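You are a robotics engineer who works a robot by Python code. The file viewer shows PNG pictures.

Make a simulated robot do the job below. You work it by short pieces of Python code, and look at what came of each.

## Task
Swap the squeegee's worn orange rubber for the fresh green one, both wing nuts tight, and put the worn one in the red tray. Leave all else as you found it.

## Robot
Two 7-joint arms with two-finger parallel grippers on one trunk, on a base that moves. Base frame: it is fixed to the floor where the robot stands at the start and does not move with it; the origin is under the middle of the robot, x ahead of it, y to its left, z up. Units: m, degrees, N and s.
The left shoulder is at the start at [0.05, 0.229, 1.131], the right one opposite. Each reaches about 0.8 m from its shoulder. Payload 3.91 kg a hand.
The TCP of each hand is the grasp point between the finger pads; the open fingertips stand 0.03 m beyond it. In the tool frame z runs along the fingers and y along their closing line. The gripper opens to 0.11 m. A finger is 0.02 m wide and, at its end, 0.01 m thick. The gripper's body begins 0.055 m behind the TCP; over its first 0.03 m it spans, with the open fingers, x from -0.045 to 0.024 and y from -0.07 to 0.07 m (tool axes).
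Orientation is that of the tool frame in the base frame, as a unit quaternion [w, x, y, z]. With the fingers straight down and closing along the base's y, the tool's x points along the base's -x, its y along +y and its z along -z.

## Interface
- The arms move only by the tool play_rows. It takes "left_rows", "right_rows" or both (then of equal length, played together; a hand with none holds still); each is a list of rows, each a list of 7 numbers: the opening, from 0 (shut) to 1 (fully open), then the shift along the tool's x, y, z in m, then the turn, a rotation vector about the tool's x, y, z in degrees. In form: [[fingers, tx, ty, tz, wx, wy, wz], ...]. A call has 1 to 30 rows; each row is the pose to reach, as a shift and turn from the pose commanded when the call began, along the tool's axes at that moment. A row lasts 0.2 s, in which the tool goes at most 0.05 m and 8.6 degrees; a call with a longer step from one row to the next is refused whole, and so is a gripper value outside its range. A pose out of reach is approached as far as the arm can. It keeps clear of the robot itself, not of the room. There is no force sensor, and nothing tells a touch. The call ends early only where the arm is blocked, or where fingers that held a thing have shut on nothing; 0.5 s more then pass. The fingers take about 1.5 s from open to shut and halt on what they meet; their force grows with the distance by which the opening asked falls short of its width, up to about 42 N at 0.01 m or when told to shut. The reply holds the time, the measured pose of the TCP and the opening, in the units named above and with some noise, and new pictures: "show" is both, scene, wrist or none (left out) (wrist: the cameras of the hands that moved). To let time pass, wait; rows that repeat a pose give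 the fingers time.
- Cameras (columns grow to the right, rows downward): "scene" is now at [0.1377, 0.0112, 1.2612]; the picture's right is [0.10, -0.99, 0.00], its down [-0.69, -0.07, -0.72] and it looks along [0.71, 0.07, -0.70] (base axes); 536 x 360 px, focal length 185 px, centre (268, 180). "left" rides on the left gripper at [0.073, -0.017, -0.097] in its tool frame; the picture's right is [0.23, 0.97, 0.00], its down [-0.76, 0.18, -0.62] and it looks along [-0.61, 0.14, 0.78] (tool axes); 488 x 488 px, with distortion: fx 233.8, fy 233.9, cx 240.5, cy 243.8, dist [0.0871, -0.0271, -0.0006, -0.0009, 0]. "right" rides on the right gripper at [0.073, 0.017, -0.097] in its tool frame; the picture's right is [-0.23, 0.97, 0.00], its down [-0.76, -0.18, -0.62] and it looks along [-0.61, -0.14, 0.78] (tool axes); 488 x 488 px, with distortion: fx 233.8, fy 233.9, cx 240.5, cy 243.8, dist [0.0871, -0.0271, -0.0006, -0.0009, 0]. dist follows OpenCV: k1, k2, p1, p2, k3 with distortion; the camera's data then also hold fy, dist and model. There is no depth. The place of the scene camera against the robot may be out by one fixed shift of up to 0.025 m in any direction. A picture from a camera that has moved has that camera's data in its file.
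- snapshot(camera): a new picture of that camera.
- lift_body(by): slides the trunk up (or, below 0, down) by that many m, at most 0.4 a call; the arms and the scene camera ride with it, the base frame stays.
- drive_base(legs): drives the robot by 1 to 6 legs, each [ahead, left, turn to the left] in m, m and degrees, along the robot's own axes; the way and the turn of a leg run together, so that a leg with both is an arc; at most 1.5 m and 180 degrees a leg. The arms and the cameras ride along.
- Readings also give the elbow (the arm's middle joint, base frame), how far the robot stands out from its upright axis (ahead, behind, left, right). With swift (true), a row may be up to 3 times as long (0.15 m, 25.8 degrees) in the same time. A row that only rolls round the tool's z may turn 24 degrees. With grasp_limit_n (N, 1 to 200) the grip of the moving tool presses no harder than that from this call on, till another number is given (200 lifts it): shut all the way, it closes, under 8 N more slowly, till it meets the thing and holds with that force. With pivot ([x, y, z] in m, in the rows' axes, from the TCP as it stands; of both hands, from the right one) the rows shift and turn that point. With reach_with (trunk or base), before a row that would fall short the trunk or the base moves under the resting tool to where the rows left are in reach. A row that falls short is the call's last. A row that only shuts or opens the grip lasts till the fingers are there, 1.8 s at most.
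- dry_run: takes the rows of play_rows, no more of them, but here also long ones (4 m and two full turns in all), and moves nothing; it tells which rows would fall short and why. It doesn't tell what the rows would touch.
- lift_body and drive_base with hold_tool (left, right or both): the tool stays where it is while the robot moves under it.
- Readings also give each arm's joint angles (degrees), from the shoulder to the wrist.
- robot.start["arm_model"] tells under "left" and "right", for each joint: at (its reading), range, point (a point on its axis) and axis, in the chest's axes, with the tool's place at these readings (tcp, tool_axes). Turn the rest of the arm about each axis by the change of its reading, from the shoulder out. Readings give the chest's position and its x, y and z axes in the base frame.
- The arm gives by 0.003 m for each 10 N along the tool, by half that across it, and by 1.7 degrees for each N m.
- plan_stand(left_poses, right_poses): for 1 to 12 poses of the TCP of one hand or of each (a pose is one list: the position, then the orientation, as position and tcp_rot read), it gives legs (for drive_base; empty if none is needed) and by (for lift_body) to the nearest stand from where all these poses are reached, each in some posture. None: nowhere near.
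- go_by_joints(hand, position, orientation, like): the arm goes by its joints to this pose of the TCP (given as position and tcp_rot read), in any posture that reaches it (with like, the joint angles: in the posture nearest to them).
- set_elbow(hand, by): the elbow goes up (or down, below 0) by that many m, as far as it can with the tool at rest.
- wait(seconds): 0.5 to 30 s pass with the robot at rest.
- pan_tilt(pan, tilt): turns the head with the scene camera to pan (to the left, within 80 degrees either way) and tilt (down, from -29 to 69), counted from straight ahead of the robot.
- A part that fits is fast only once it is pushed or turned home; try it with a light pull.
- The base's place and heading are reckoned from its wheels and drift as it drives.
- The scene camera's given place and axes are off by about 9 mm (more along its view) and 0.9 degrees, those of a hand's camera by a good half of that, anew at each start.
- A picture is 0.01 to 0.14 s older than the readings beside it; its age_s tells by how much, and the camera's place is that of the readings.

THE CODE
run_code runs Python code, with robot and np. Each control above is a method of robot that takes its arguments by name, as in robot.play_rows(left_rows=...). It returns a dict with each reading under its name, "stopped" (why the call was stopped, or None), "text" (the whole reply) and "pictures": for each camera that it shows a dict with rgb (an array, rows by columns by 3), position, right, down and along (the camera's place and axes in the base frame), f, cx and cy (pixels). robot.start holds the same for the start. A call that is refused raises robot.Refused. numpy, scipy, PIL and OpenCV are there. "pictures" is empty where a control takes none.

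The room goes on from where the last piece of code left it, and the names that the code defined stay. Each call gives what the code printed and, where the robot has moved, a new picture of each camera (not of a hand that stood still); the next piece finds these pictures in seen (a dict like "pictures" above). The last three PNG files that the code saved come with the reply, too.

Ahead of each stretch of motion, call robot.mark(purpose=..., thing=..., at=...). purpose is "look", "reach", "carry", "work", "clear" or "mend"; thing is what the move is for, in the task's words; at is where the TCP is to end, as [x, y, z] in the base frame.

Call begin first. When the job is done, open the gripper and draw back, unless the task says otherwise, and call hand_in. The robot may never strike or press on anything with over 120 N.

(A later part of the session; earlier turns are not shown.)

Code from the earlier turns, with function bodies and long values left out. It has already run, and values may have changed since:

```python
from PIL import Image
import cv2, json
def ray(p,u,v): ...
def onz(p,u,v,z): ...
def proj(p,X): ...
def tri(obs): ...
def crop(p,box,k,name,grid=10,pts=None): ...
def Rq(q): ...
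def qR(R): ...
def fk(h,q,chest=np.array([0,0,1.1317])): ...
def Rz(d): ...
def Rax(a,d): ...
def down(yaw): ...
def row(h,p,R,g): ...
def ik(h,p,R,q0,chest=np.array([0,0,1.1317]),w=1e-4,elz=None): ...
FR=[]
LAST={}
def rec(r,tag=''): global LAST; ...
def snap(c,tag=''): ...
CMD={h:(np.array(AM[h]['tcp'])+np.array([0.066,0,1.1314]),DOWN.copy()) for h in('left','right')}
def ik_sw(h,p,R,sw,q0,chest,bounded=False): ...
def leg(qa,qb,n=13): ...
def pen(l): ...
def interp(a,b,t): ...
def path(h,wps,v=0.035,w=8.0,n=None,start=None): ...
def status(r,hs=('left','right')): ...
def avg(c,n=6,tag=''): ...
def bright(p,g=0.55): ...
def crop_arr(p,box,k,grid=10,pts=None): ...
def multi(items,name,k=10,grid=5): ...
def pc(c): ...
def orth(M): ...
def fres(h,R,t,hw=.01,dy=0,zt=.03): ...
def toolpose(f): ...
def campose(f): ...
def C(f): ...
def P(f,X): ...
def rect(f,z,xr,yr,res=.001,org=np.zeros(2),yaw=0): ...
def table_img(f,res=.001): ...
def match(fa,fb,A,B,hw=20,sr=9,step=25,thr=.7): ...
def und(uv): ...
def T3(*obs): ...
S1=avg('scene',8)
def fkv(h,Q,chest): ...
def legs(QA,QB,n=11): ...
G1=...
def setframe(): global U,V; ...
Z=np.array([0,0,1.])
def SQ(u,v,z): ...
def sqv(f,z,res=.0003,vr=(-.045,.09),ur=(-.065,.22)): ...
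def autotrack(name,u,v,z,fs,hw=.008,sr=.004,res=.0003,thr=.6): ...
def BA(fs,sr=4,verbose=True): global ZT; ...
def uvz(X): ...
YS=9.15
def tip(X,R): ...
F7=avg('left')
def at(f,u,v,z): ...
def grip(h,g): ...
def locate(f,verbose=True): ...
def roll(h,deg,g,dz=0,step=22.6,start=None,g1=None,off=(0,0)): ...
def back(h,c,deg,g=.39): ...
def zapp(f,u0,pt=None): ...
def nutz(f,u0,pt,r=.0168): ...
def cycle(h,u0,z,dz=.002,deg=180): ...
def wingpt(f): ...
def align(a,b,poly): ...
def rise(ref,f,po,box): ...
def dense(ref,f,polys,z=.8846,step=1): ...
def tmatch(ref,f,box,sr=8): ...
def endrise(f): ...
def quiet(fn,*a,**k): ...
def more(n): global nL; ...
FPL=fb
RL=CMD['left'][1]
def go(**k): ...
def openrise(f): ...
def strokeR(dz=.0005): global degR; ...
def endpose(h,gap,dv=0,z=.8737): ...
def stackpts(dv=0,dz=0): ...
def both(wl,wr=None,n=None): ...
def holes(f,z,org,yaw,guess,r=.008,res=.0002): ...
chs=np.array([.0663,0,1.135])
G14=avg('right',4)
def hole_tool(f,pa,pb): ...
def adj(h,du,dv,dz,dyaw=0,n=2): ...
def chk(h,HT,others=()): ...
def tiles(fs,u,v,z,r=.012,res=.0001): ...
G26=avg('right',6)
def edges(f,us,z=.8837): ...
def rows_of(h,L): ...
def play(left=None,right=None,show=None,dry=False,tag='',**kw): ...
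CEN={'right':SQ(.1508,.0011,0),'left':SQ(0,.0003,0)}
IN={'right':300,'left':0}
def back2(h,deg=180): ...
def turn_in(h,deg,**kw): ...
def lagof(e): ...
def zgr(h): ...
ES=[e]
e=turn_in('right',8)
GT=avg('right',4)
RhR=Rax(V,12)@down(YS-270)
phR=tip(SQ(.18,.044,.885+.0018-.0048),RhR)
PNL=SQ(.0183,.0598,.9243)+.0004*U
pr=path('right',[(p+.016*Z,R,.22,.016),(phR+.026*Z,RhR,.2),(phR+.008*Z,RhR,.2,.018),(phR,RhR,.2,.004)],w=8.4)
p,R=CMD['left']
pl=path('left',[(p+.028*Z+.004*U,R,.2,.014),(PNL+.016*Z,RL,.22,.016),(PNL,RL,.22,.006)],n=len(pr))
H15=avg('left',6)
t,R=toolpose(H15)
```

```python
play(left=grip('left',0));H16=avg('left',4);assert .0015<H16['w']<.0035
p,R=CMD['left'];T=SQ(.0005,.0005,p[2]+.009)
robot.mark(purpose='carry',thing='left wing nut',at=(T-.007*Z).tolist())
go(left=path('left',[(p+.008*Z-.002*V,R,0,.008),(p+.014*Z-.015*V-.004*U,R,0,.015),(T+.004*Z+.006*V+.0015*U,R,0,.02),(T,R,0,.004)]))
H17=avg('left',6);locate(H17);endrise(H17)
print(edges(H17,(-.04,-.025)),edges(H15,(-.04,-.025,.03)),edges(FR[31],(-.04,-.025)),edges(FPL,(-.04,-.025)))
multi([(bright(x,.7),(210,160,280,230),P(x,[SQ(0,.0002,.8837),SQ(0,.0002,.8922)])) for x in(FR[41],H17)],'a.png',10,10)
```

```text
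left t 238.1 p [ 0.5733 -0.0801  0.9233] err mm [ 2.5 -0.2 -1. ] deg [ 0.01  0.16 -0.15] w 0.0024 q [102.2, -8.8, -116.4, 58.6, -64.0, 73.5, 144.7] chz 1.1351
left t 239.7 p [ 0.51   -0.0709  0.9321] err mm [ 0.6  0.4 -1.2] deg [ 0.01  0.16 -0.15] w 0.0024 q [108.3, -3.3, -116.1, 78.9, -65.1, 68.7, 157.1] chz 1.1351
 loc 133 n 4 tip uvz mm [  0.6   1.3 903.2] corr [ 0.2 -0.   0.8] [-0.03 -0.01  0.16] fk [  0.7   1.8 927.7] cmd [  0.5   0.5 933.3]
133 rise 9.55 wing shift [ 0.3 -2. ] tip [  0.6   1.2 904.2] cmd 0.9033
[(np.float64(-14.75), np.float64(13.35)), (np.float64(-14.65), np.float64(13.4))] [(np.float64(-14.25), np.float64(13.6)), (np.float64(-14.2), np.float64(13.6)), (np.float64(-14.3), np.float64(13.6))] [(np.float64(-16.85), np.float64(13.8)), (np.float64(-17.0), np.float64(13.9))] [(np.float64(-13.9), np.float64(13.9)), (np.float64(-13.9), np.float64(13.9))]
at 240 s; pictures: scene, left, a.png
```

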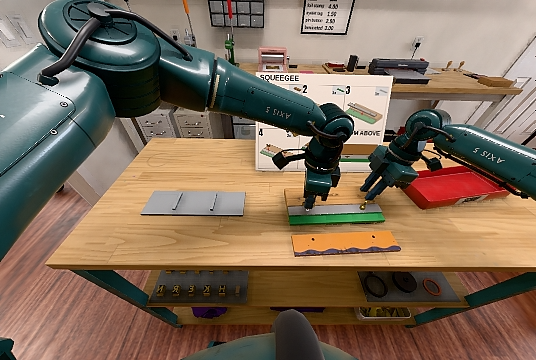

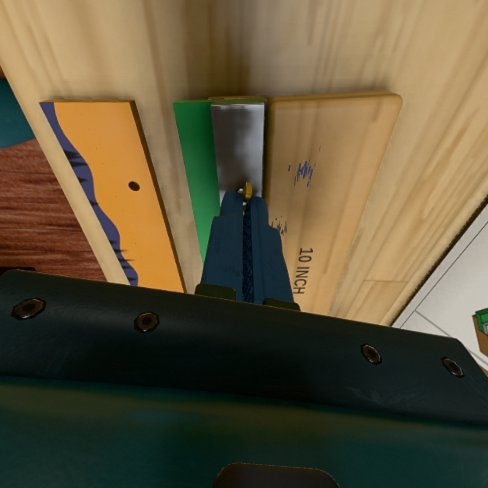

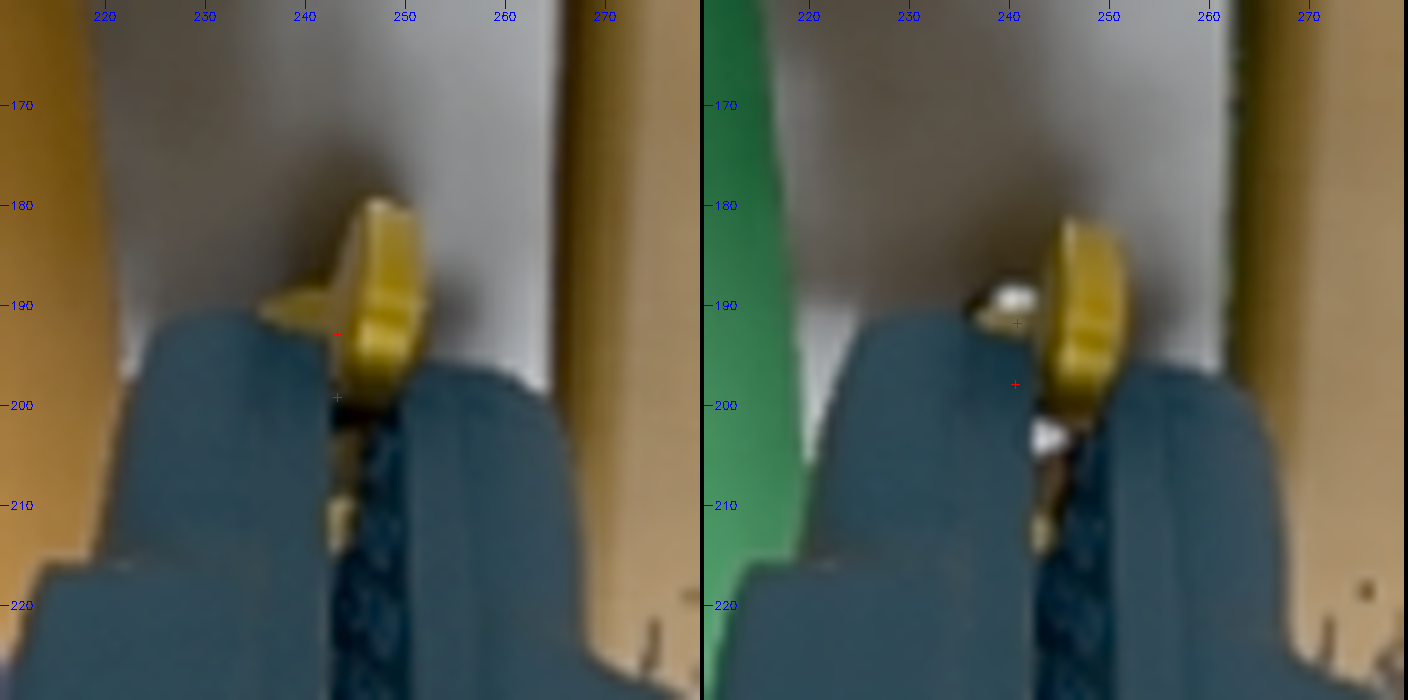

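```python
p,R=CMD['left'];p=p+(-1.3*V)*1e-3
go(left=[(p-.0005*Z,R,0),(p-.0024*Z,R,0),(p-.0048*Z,R,0)])
H18=avg('left',6);locate(H18);endrise(H18);print(H18['position']-H17['position'])
multi([(bright(x,.7),(210,160,280,230),P(x,[SQ(0,.0002,.8837),SQ(0,.0002,.8922)])) for x in(H17,H18)],'a.png',10,10)
```

```text
left t 240.7 p [ 0.5091 -0.0704  0.9277] err mm [ 1.   1.1 -0.8] deg [-0.09 -0.08 -0.15] w 0.0024 q [108.0, -3.2, -116.4, 79.5, -65.6, 67.9, 157.6] chz 1.135
 loc 134 n 4 tip uvz mm [  0.3   0.2 897.9] corr [-0.1  0.6 -0.1] [-0.   -0.    0.08] fk [  0.3   0.4 923.1] cmd [  0.5  -0.8 928.5]
134 rise 3.93 wing shift [ 0.1 -1.9] tip [  0.3   0.  898.4] cmd 0.8985
[-0.0013 -0.0011 -0.0047]
at 241 s; pictures: scene, left, a.png
```

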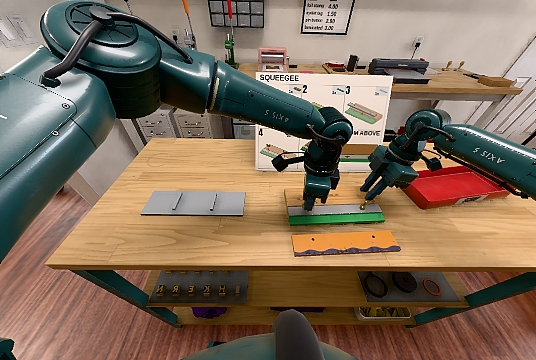

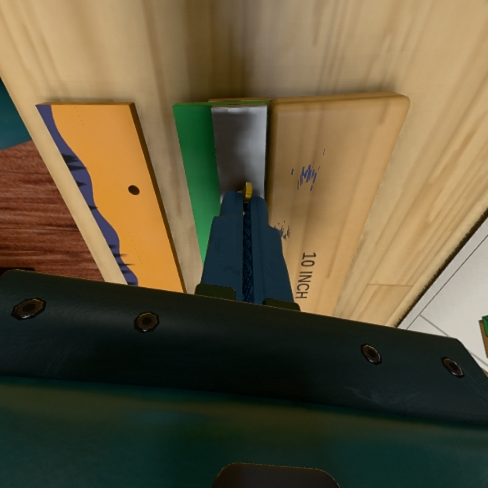

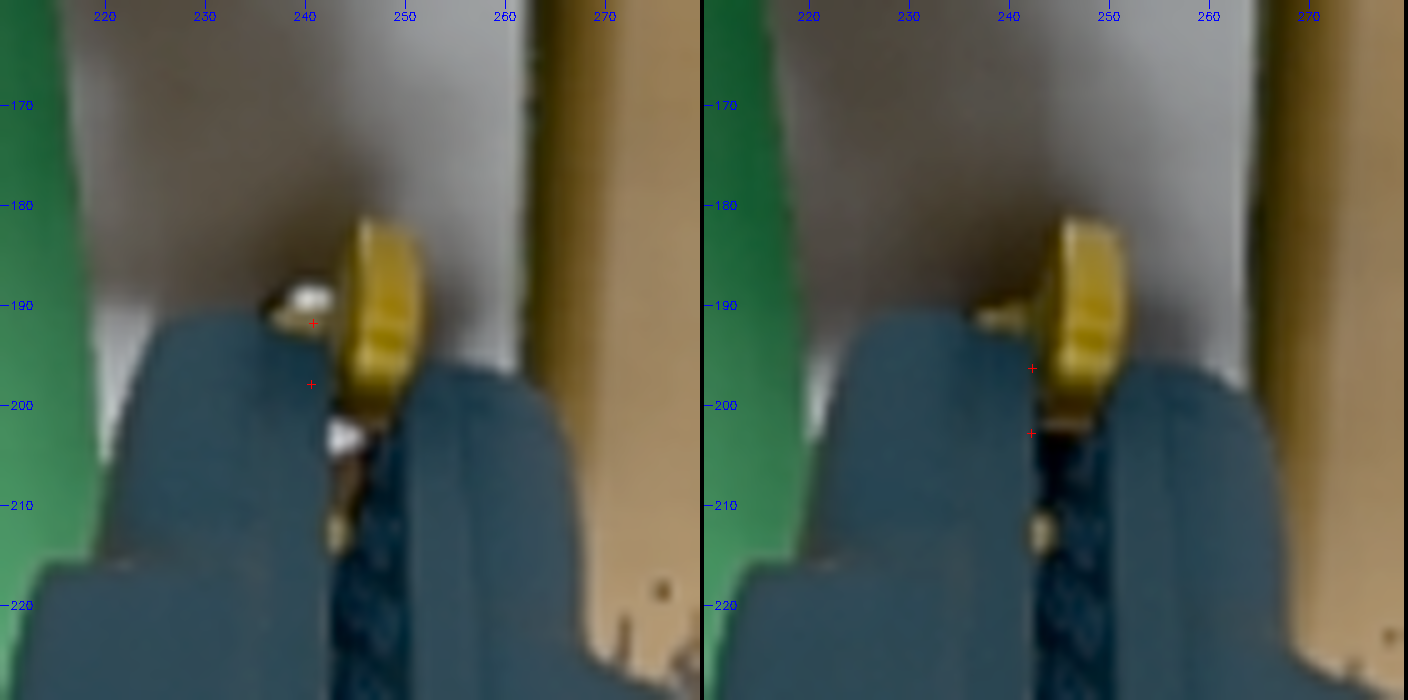

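```python
p,R=CMD['left'];st=(p-.0019*Z,R,0)
robot.mark(purpose='work',thing='left wing nut',at=st[0].tolist())
go(left=[st]+roll('left',-300,0,dz=-.0009,start=st,off=(.0003,0)));IN['left']=300
CEN['left']=SQ(.0003,-.0003,0)
def zgr(h): return .9234+max(0,.004-IN[h]/360e3)
OL=[back2('left')];print('   open tip',(uvz(OL[-1]['fix'][0])*1e3).round(1))
for k in range(3):
    e=turn_in('left',180)
    if not .0015<e['w']<.0033 or lagof(e)>.5: break
    OL.append(back2('left'));print('   open tip',(uvz(OL[-1]['fix'][0])*1e3).round(1))
multi([(bright(x,.7),(225,172,259,242),P(x,[SQ(0,.0002,z) for z in(.8917,.8957)])) for x in OL+[F7]],'a.png',8,10)
```

```text
left t 244.0 p [ 0.5092 -0.0713  0.9256] err mm [ 0.8  0.1 -0.1] deg [ 0.07 -0.14 -0.04] w 0.0024 q [94.8, 0.9, -99.5, 79.5, -83.8, 81.7, -138.1] chz 1.1348
   open tip [  0.6   0.3 926. ]
 in 480 w 0.0024 lag mm [ 0.6 -0.7  0.3] yaw lag -0.38 q7 -139.0
   open tip [  0.2  -0.4 926.1]
 in 660 w 0.0025 lag mm [ 1.2 -0.7 -0. ] yaw lag -0.42 q7 -138.8
   open tip [  0.   -0.8 926. ]
 in 840 w 0.0025 lag mm [ 0.5 -0.2  0.3] yaw lag -0.56 q7 -138.9
   open tip [ -0.3   0.1 925.5]
at 264 s; pictures: scene, left, a.png
```

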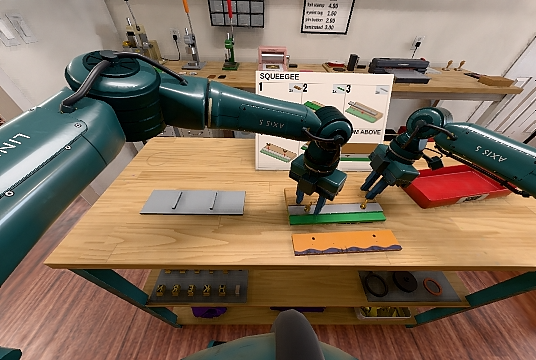

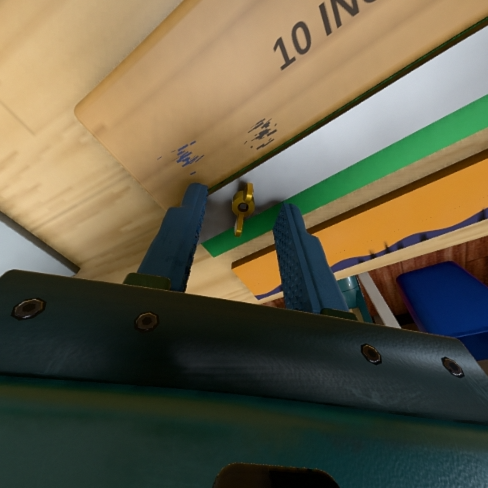

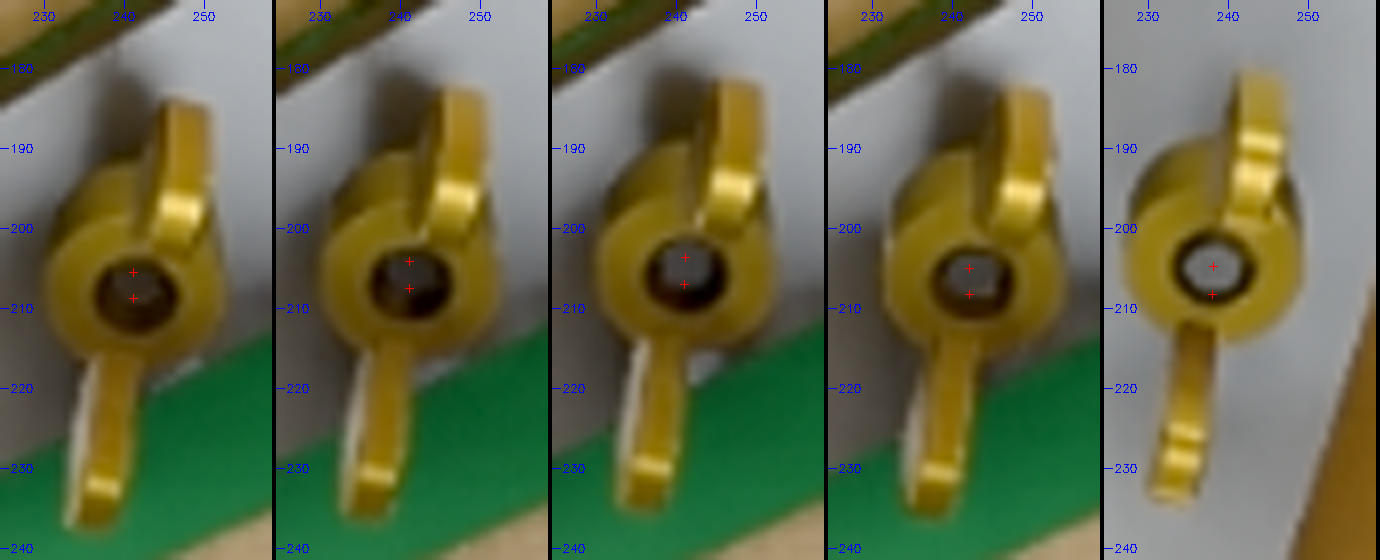

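```python
ok=True
for k in range(3):
    e=turn_in('left',180)
    if not .0015<e['w']<.0033 or lagof(e)>.2: ok=False;break
    OL.append(back2('left'));print('   open tip',(uvz(OL[-1]['fix'][0])*1e3).round(1),'q7',OL[-1]['q'][6])
EL=[]
if ok:
    for d in (90,22,12):
        e=turn_in('left',d);EL.append(e)
        if e['w']>.0034 or lagof(e)>1.2: break
multi([(bright(x,.7),(220,172,266,242)) for x in OL[-1:]+EL],'a.png',8,10)
```

```text
in 1020 w 0.0024 lag mm [ 1.2 -1.6 -0. ] yaw lag -0.32 q7 -138.9
   open tip [  0.   -0.3 925. ] q7 41.1
 in 1200 w 0.0025 lag mm [ 1.4 -0.8  0.6] yaw lag -0.43 q7 -138.8
   open tip [ -1.   -0.9 924. ] q7 41.2
 in 1380 w 0.0023 lag mm [ 1.9 -1.1 -0.1] yaw lag -0.29 q7 -138.6
   open tip [  0.    0.5 923.9] q7 41.0
 in 1470 w 0.0024 lag mm [ 0.5 -0.1 -0.3] yaw lag 0.45 q7 -48.2
 in 1492 w 0.0023 lag mm [ 1.   0.1 -0.2] yaw lag 0.84 q7 -69.9
 in 1504 w 0.0028 lag mm [ 1.8  0.3 -0.9] yaw lag 1.01 q7 -81.8
at 285 s; pictures: scene, left, a.png
```

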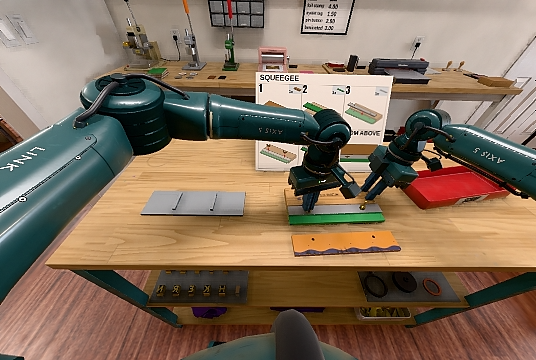

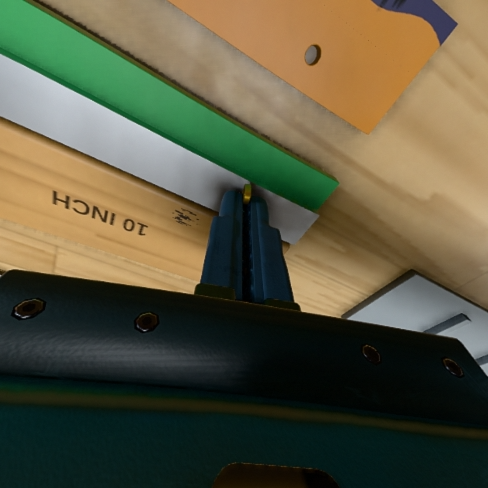

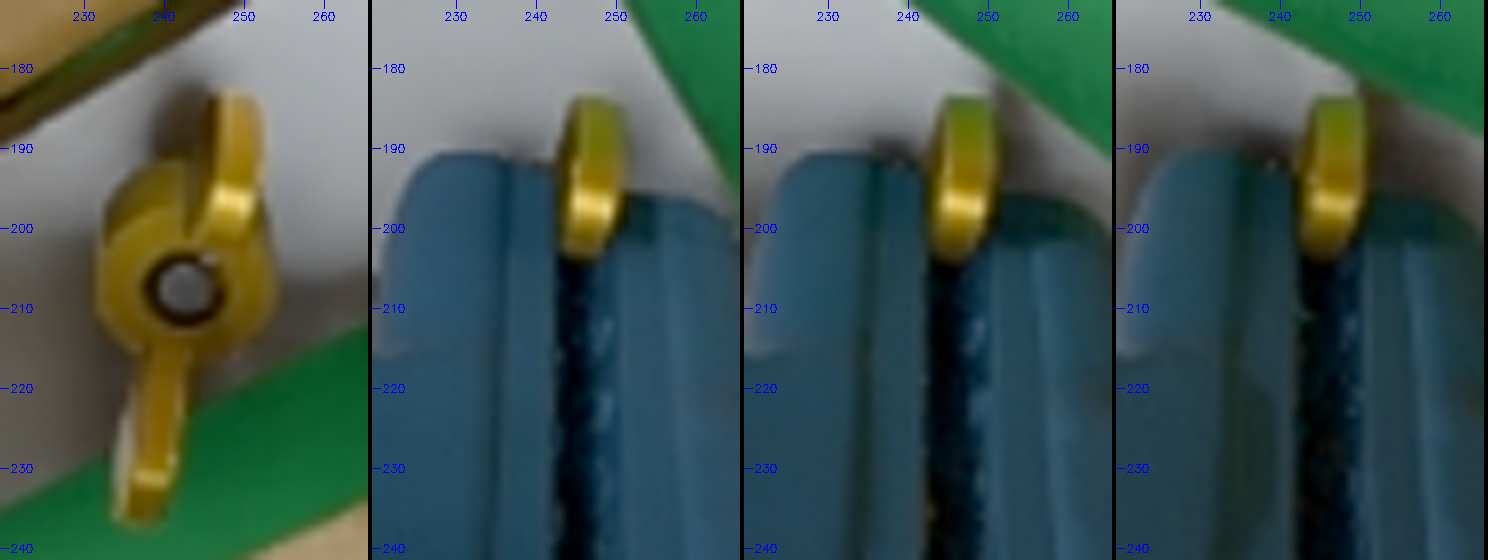

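```python
e=turn_in('left',9);EL.append(e)
S2=avg('scene',6)
multi([(G1,(0,175,190,330))],'a.png',6,10)
crop(S1,(385,150,520,215),9,'b.png')
Image.fromarray(np.hstack([rect(f,.895,(.5,.76),(-.68,-.30),.0006)[0] for f in(G1,G14)])).save('c.png')
```

```text
in 1513 w 0.0033 lag mm [ 1.6  0.6 -0.3] yaw lag 1.43 q7 -90.3
at 285 s; pictures: scene, left, a.png, b.png, c.png
```

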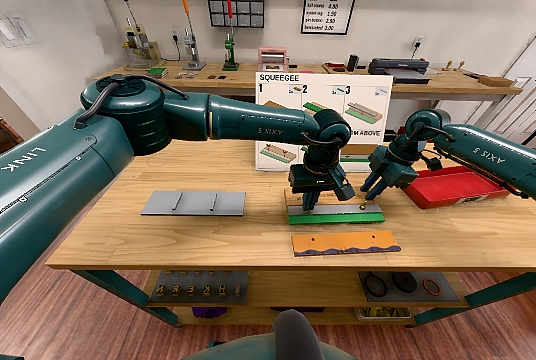

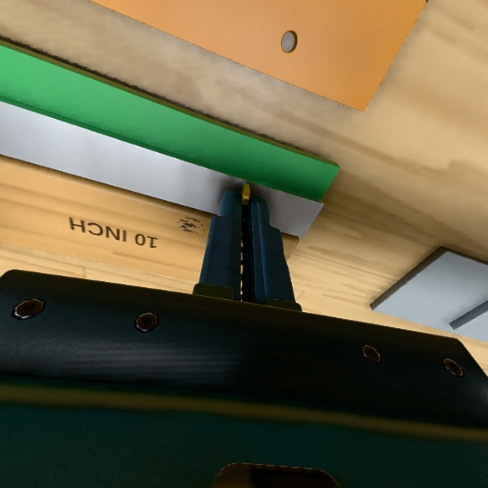

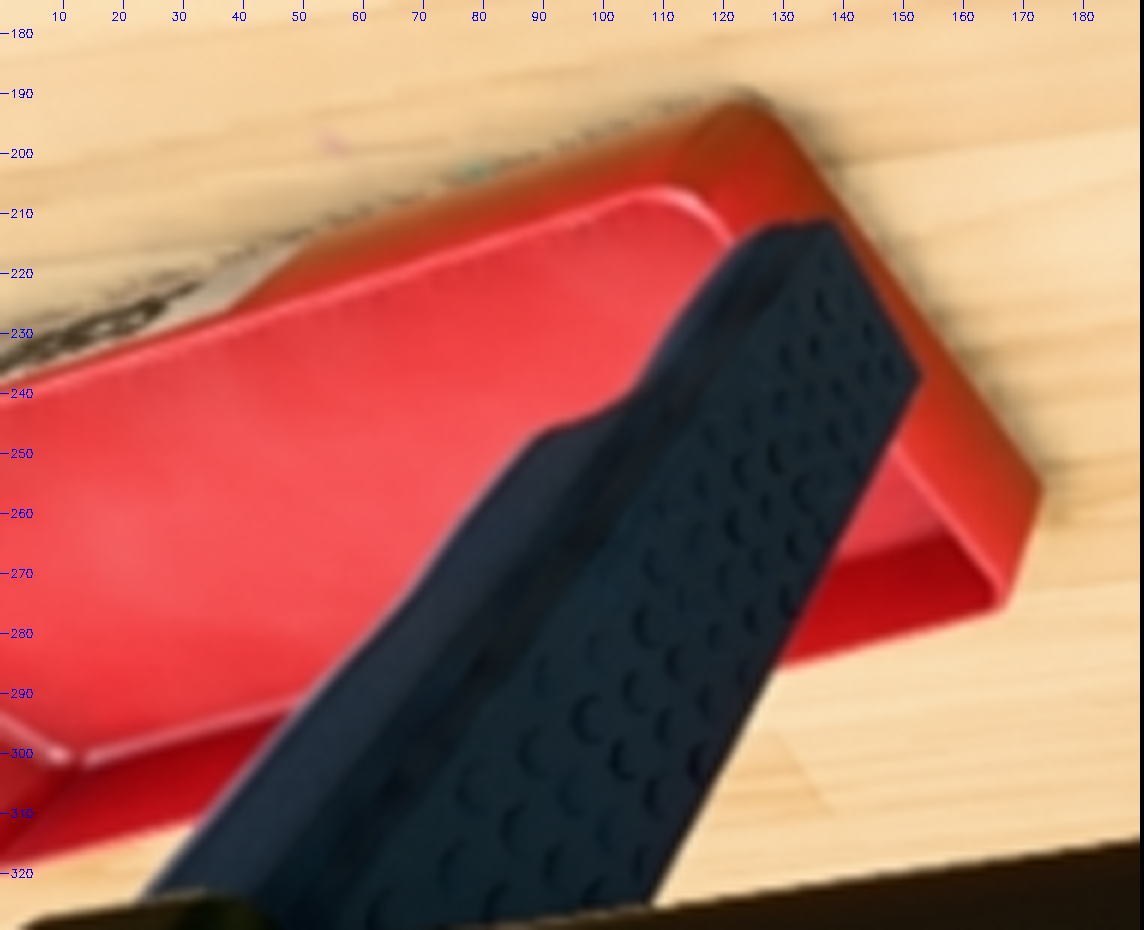

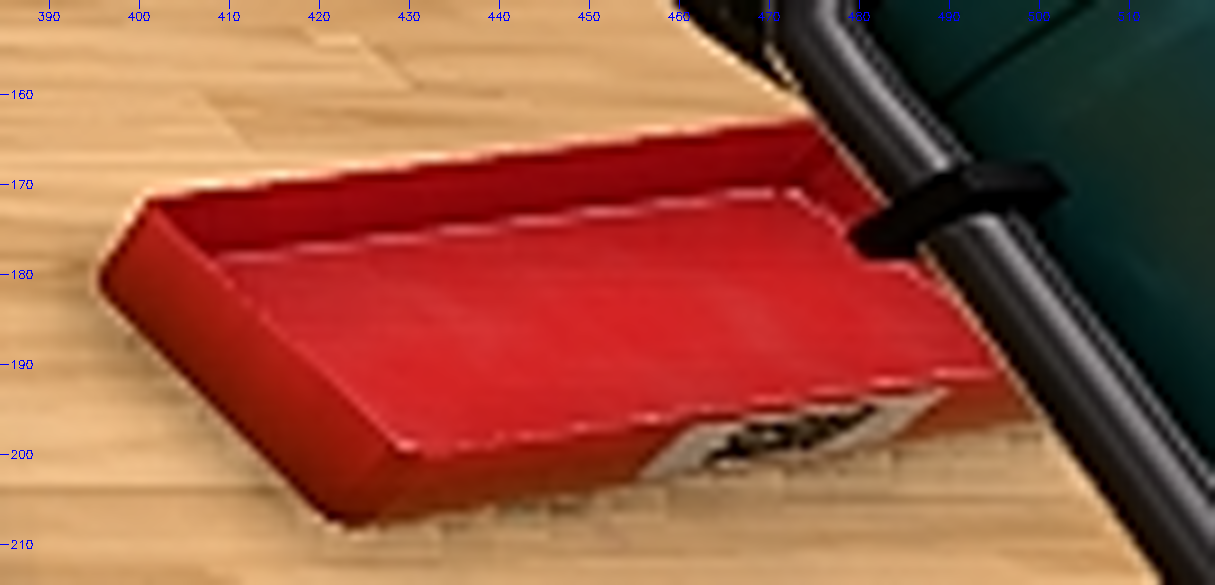

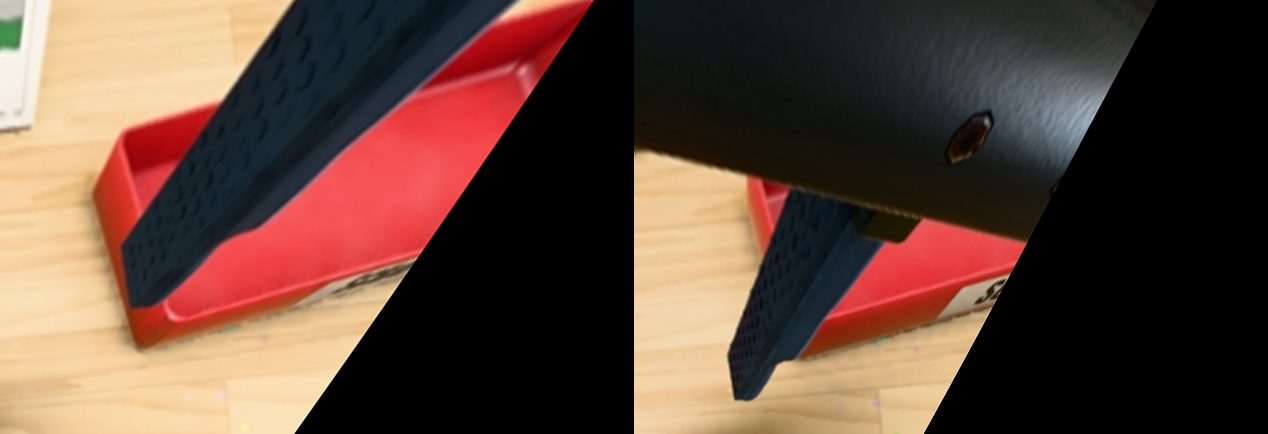

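```python
for k,(u,v,z) in dict(nl=(126,189.5,.8607),l2=(145,214.5,.8607),fl=(174,256,.8607),n2=(50,214.5,.8607),n3=(110,193.5,.8607),fr=(12,303,.864),f2=(140,267.5,.864),f3=(157,263,.864)).items(): print(k,at(G1,u,v,z))
PT=np.array([.655,-.502,0]);YT=15.5
ims=[]
for z in (.8635,.895):
    a=rect(G1,z,(-.1,.1),(-.18,.18),.0004,PT,YT)[0].copy();cv2.rectangle(a,(450-312,250-62),(450+312,250+62),(0,0,255),1);ims.append(a)
Image.fromarray(np.vstack(ims)).save('a.png')
print(uvz(at(G26,244.5,20,.8697)),uvz(at(H18,133.5,190,.8697)))
```

```text
nl [ 0.5649 -0.4008  0.8607]
l2 [ 0.6005 -0.3895  0.8607]
fl [ 0.6745 -0.3692  0.8607]
n2 [ 0.5954 -0.5079  0.8607]
n3 [ 0.5694 -0.4218  0.8607]
fr [ 0.7618 -0.6615  0.864 ]
f2 [ 0.6923 -0.425   0.864 ]
f3 [ 0.6844 -0.3967  0.864 ]
[ 0.1502 -0.0756  0.8697] [ 0.0016 -0.075   0.8697]
at 285 s; pictures: a.png
```

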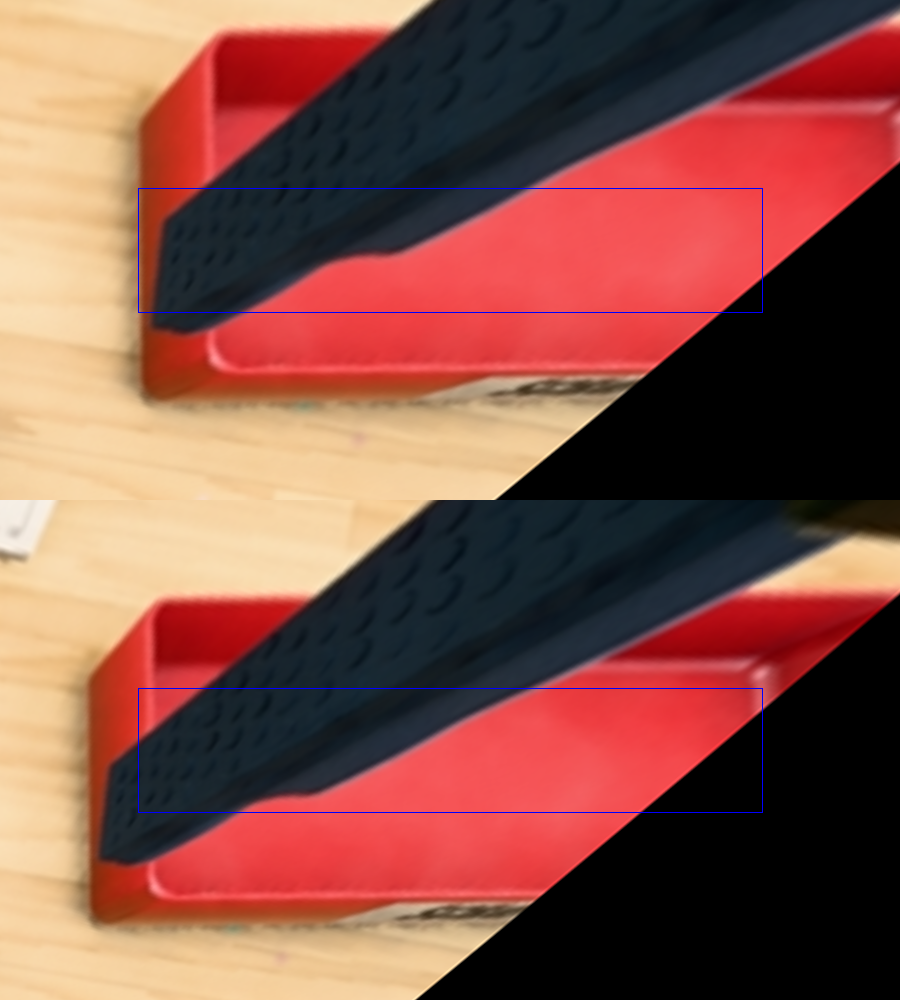

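```python
YT=15.7;PT=np.array([.6632,-.5314,0])+Rz(YT)@[0,.004,0]
RW=Rax(V,-13)@down(YS-270);XW=SQ(.0755,-.0863,.8607+.0042)+[.0008,0,0];PWp=tip(XW,RW)
RT=Rz(YT-YS)@RW;PTp=tip(PT+Z*(.8607+.0042+.0035),RT)
for sw in (70,90,110):
    print(ik_sw('right',PWp,RW,sw,[80,40,-85,115,-95,90,150],chs),ik_sw('right',PTp,RT,sw,[80,45,-85,35,-95,90,100],chs))
```

```text
(array([  62.5828,   35.82  ,  -70.9678,  120.2474, -113.177 ,  114.7225,  157.9567]), np.float64(7.136977218260691e-07)) (array([  75.189 ,   41.797 ,  -62.5639,   37.2464, -122.4248,   86.4009,   67.0544]), np.float64(9.371884663409254e-09))
(array([  83.7874,   38.0436,  -94.2873,  120.2517, -102.0186,   97.957 ,  163.4747]), np.float64(7.607907975553503e-08)) (array([  83.3984,   43.4414,  -87.1335,   37.2543, -103.7789,   80.4595,   69.6083]), np.float64(1.4417138999547338e-08))
(array([ 104.0701,   33.4339, -116.7081,  120.2554,  -92.4617,   80.5202,  165.6811]), np.float64(4.95611101322764e-10)) (array([  91.8309,   42.4105, -111.8823,   37.2622,  -84.9583,   74.0185,   70.1168]), np.float64(7.082881023804652e-08))
at 285 s; pictures: none, as the robot has not moved
```

```python
robot.mark(purpose='clear',thing='left wing nut',at=CMD['left'][0].tolist())
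play(left=grip('left',.25));HT_=avg('left',4);locate(HT_)
robot.mark(purpose='reach',thing='worn orange rubber',at=PWp.tolist())
p,R=CMD['left']
pl=path('left',[(p+.025*Z,R,.35,.025),(np.array([.45,.13,1.04]),down(-25),1)],v=.04)
p,R=CMD['right']
pr=path('right',[(p+.035*Z,Rax(V,-3)@R,.25,.018),(PWp+.05*Z+.008*U+.003*V,RW,.575,.024),(PWp+.02*Z,RW,.575,.016),(PWp,RW,.575,.008)])
go(left=pl,right=pr)
G30=avg('right',4)
multi([(bright(HT_,.7),(208,165,278,245)),(bright(F7,.7),(208,165,278,245))],'a.png',8,10)
t,R=toolpose(G30);print(uvz(t+R[:,2]*.03))
Image.fromarray(sqv(G30,.8697,vr=(-.13,-.02))).save('b.png')
```

```text
left t 286.0 p [ 0.509  -0.0706  0.9234] err mm [0.4 0.6 0.2] deg [-0.01  0.11 -0.13] w 0.028 q [94.9, 0.9, -100.4, 79.4, -83.0, 80.8, -91.6] chz 1.1353
 loc 153 n 4 tip uvz mm [ -0.5  -1.6 893.4] corr [-2.1 -0.2  0.3] [-0.07 -0.02  0.3 ] fk [  0.3  -0.3 918.3] cmd [  0.3  -0.3 923.2]
left t 289.3 p [0.4512 0.1285 1.0416] err mm [ 1.2 -1.5  1.6] deg [-0.27 -0.17  0.04] w 0.1101 q [106.6, 40.1, -90.8, 115.0, -74.4, 93.4, -129.7] chz 1.1353
right t 289.3 p [ 0.4359 -0.1528  0.8932] err mm [ 0.6 -0.3 -0.9] deg [0.04 0.   0.16] w 0.0614 q [81.6, 38.2, -92.0, 120.3, -103.1, 99.6, 163.0] chz 1.1353
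[ 0.0757 -0.0852  0.8642]
at 289 s; pictures: scene, right, left, a.png, b.png
```

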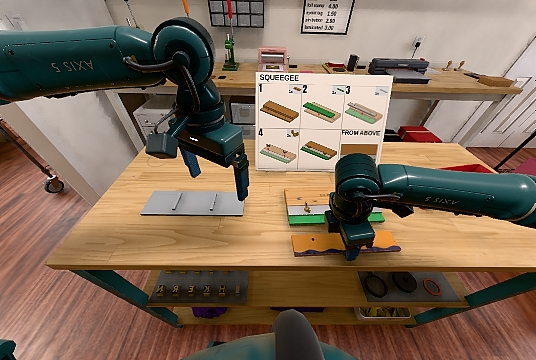

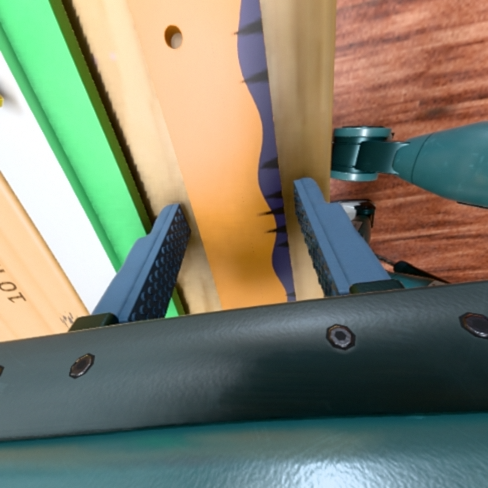

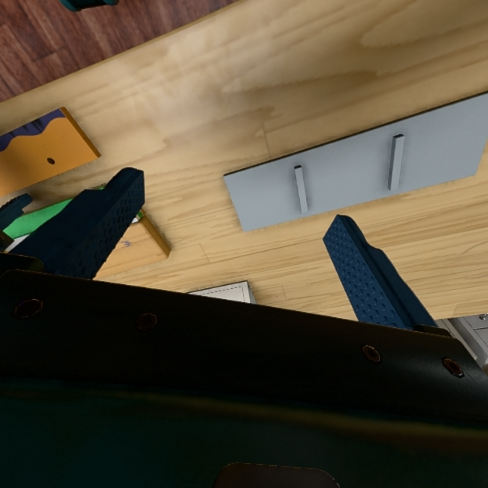

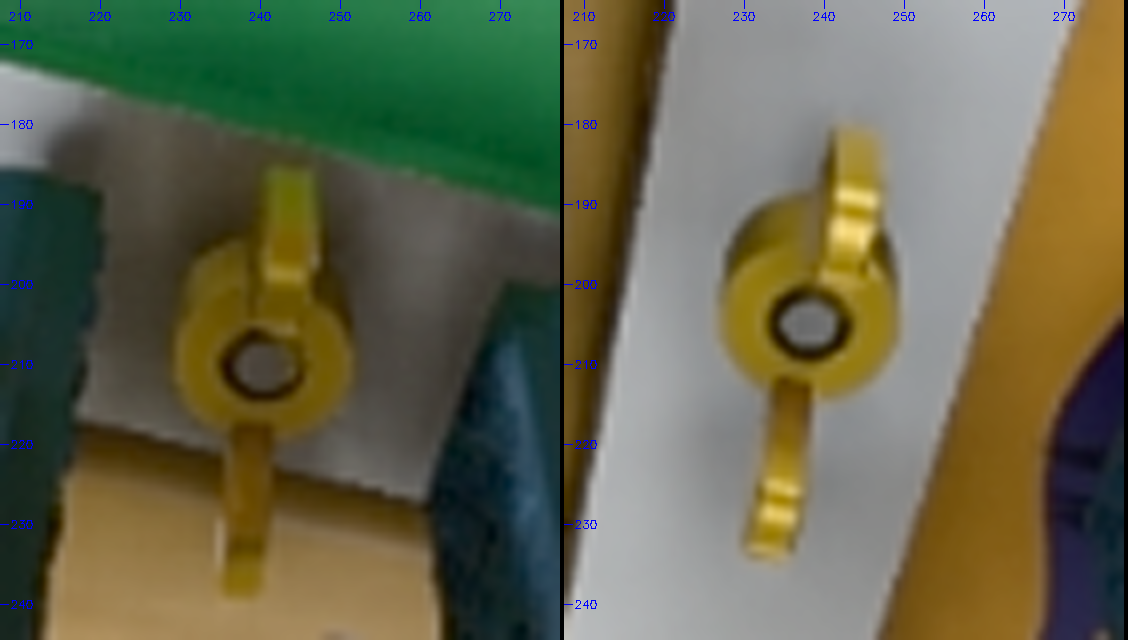

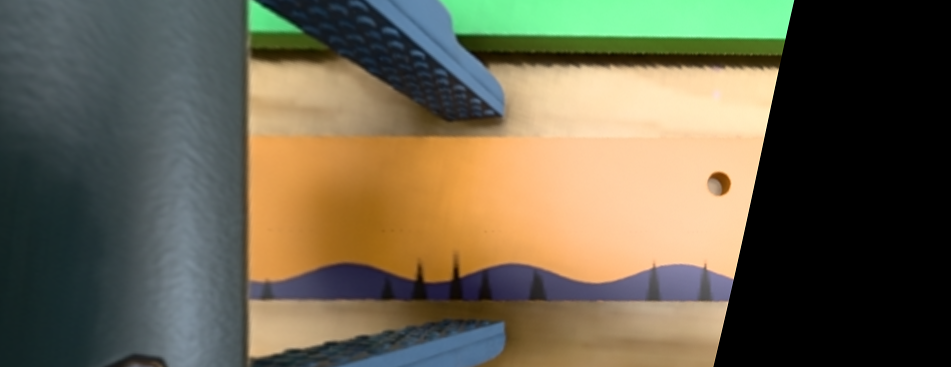

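```python
play(right=grip('right',.3));assert .046<LAST['right_grip_width']<.052
robot.mark(purpose='carry',thing='worn orange rubber',at=PTp.tolist())
go(right=path('right',[(PWp+.02*Z,RW,.3,.012),(PWp+.062*Z+.03*U,RW,.3,.028),(PTp+[-.02,.03,.062],RT,.3),(PTp+.043*Z,RT,.3,.02)],v=.04))
G31=avg('right',4);S3=avg('scene',4)
a=rect(G31,.895,(-.1,.1),(-.18,.18),.0004,PT,YT)[0].copy();cv2.rectangle(a,(450-312,250-62),(450+312,250+62),(0,0,255),1);Image.fromarray(a).save('a.png')
crop(S3,(385,140,536,220),8,'b.png')
```

```text
right t 289.8 p [ 0.4359 -0.1529  0.8932] err mm [ 0.6 -0.4 -0.9] deg [-0.04  0.07  0.06] w 0.0492 q [81.6, 38.2, -92.0, 120.3, -103.1, 99.6, 163.0] chz 1.1353
right t 293.3 p [ 0.6607 -0.5245  0.94  ] err mm [ 0.4 -3.4 -0.6] deg [ 0.03  0.16 -0.01] w 0.0491 q [87.6, 43.9, -86.1, 37.8, -104.9, 85.4, 68.7] chz 1.1342
at 293 s; pictures: scene, right, a.png, b.png
```

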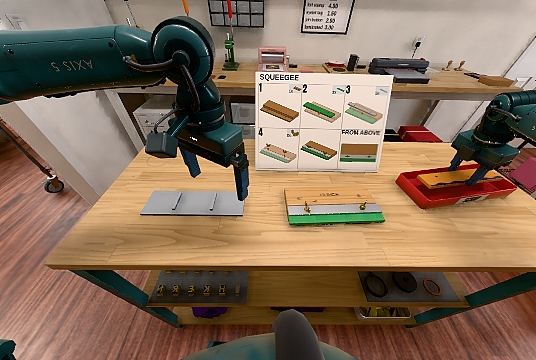

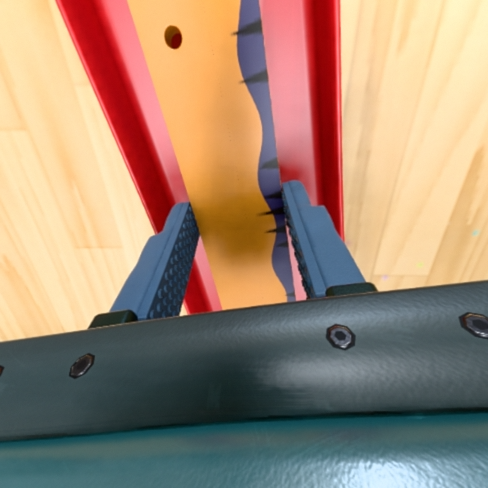

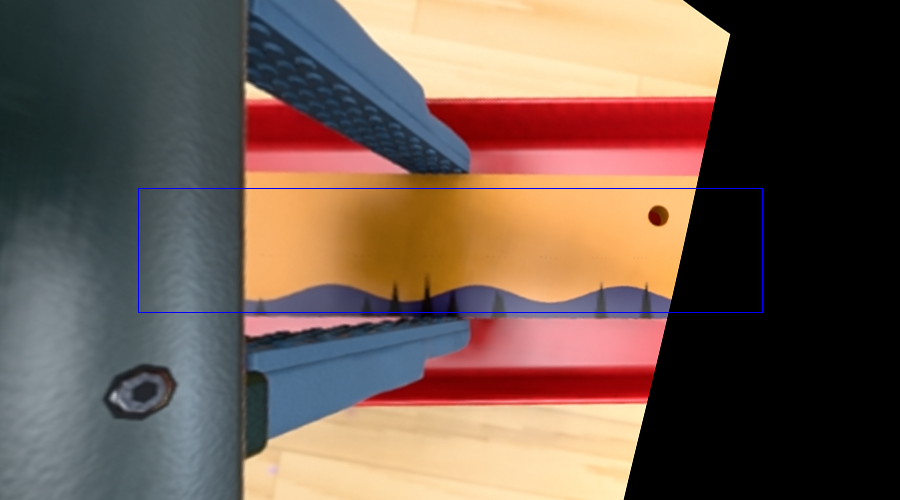

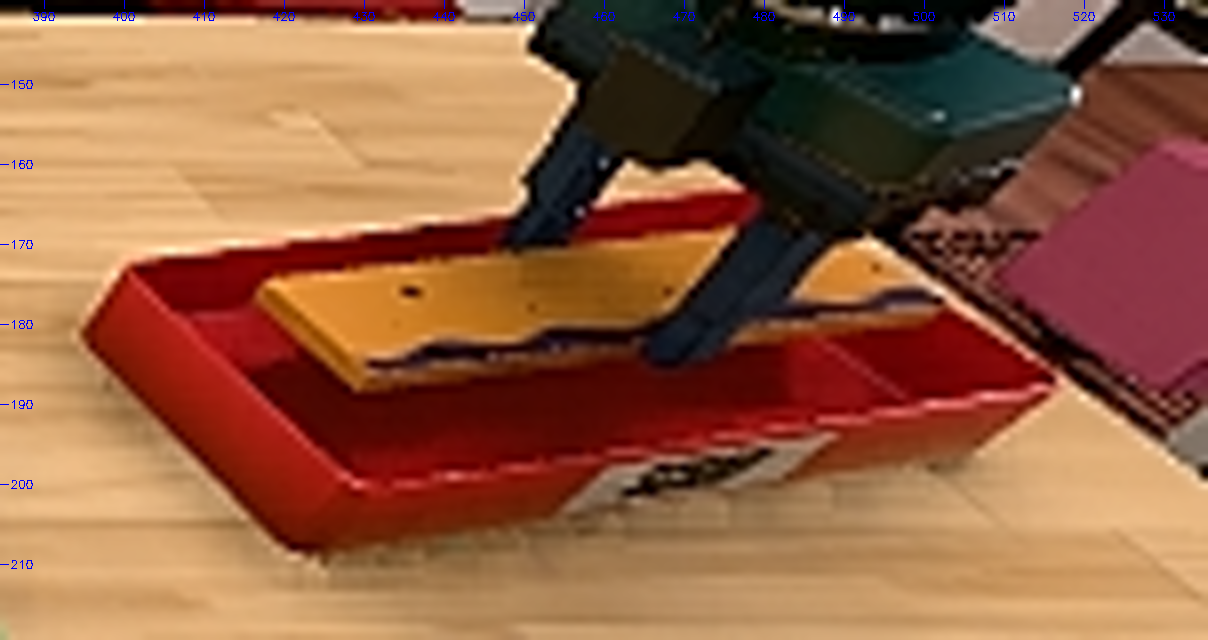

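```python
go(right=path('right',[(PTp+.007*Z,RT,.3,.012),(PTp,RT,.3,.0035)]))
PE=np.array([.47,-.37,1.03])
robot.mark(purpose='clear',thing='worn orange rubber',at=PE.tolist())
go(right=grip('right',.6)+path('right',[(PTp+.06*Z,RT,.6,.02),(PE,down(YS-270),1)],start=(PTp,RT,.6)))
G32=avg('right',6);S4=avg('scene',6);locate(G32)
crop(S4,(270,150,536,245),5,'b.png',20)
Image.fromarray(np.vstack([sqv(G32,.8837,vr=(-.05,.09))])).save('a.png')
```

```text
right t 294.7 p [ 0.6617 -0.5211  0.8973] err mm [ 1.4 -0.  -0.3] deg [ 0.05 -0.02 -0.15] w 0.0491 q [83.2, 43.1, -86.1, 36.7, -104.6, 80.8, 69.4] chz 1.1342
right t 297.7 p [ 0.4695 -0.3711  1.0309] err mm [-0.5 -1.1  0.9] deg [-0.38 -0.27 -0.07] w 0.1096 q [94.0, 73.9, -78.7, 108.4, -84.4, 104.0, 116.1] chz 1.1363
 loc 157 n 2 tip uvz mm [ 290.4  -85.6 1001.5] corr [ 0.6 -1.1  0. ] [-0.01 -0.    0.08] fk [ 289.5  -86.2 1026.8] cmd [ 289.1  -85.9 1030. ]
at 298 s; pictures: scene, right, b.png, a.png
```

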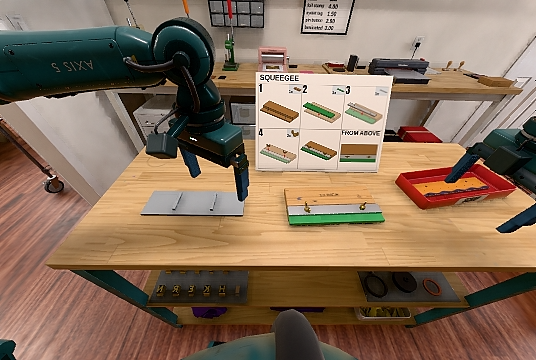

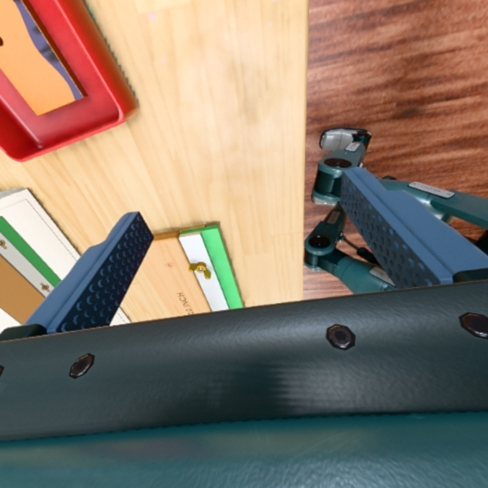

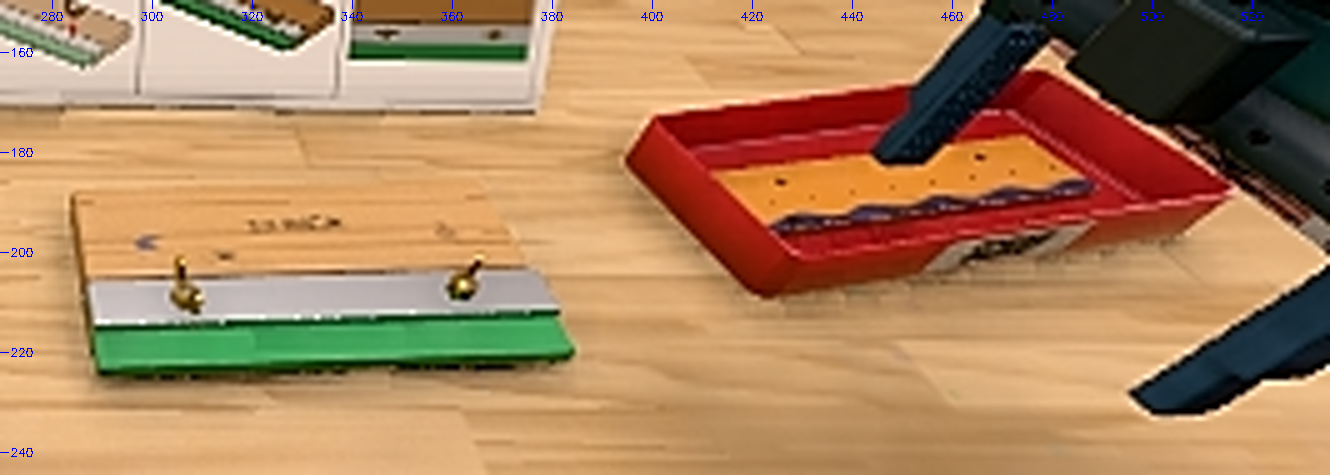

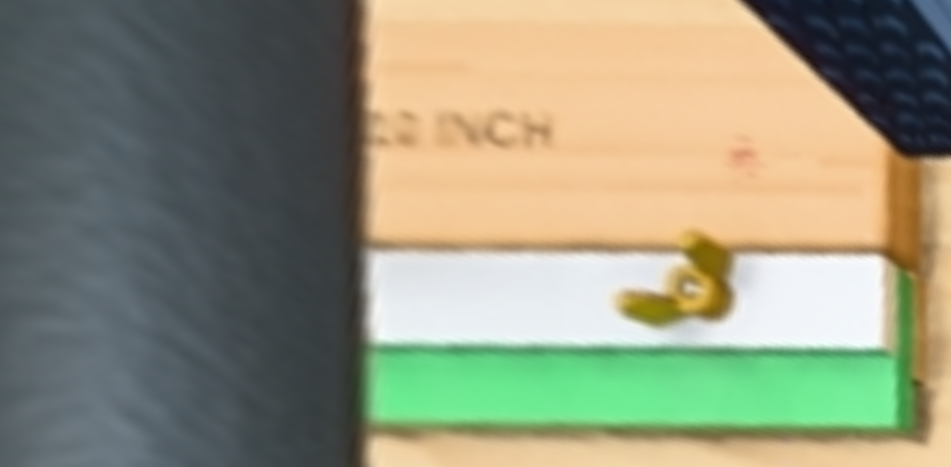

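Request:
hand_in()

```text
Handed in.
```

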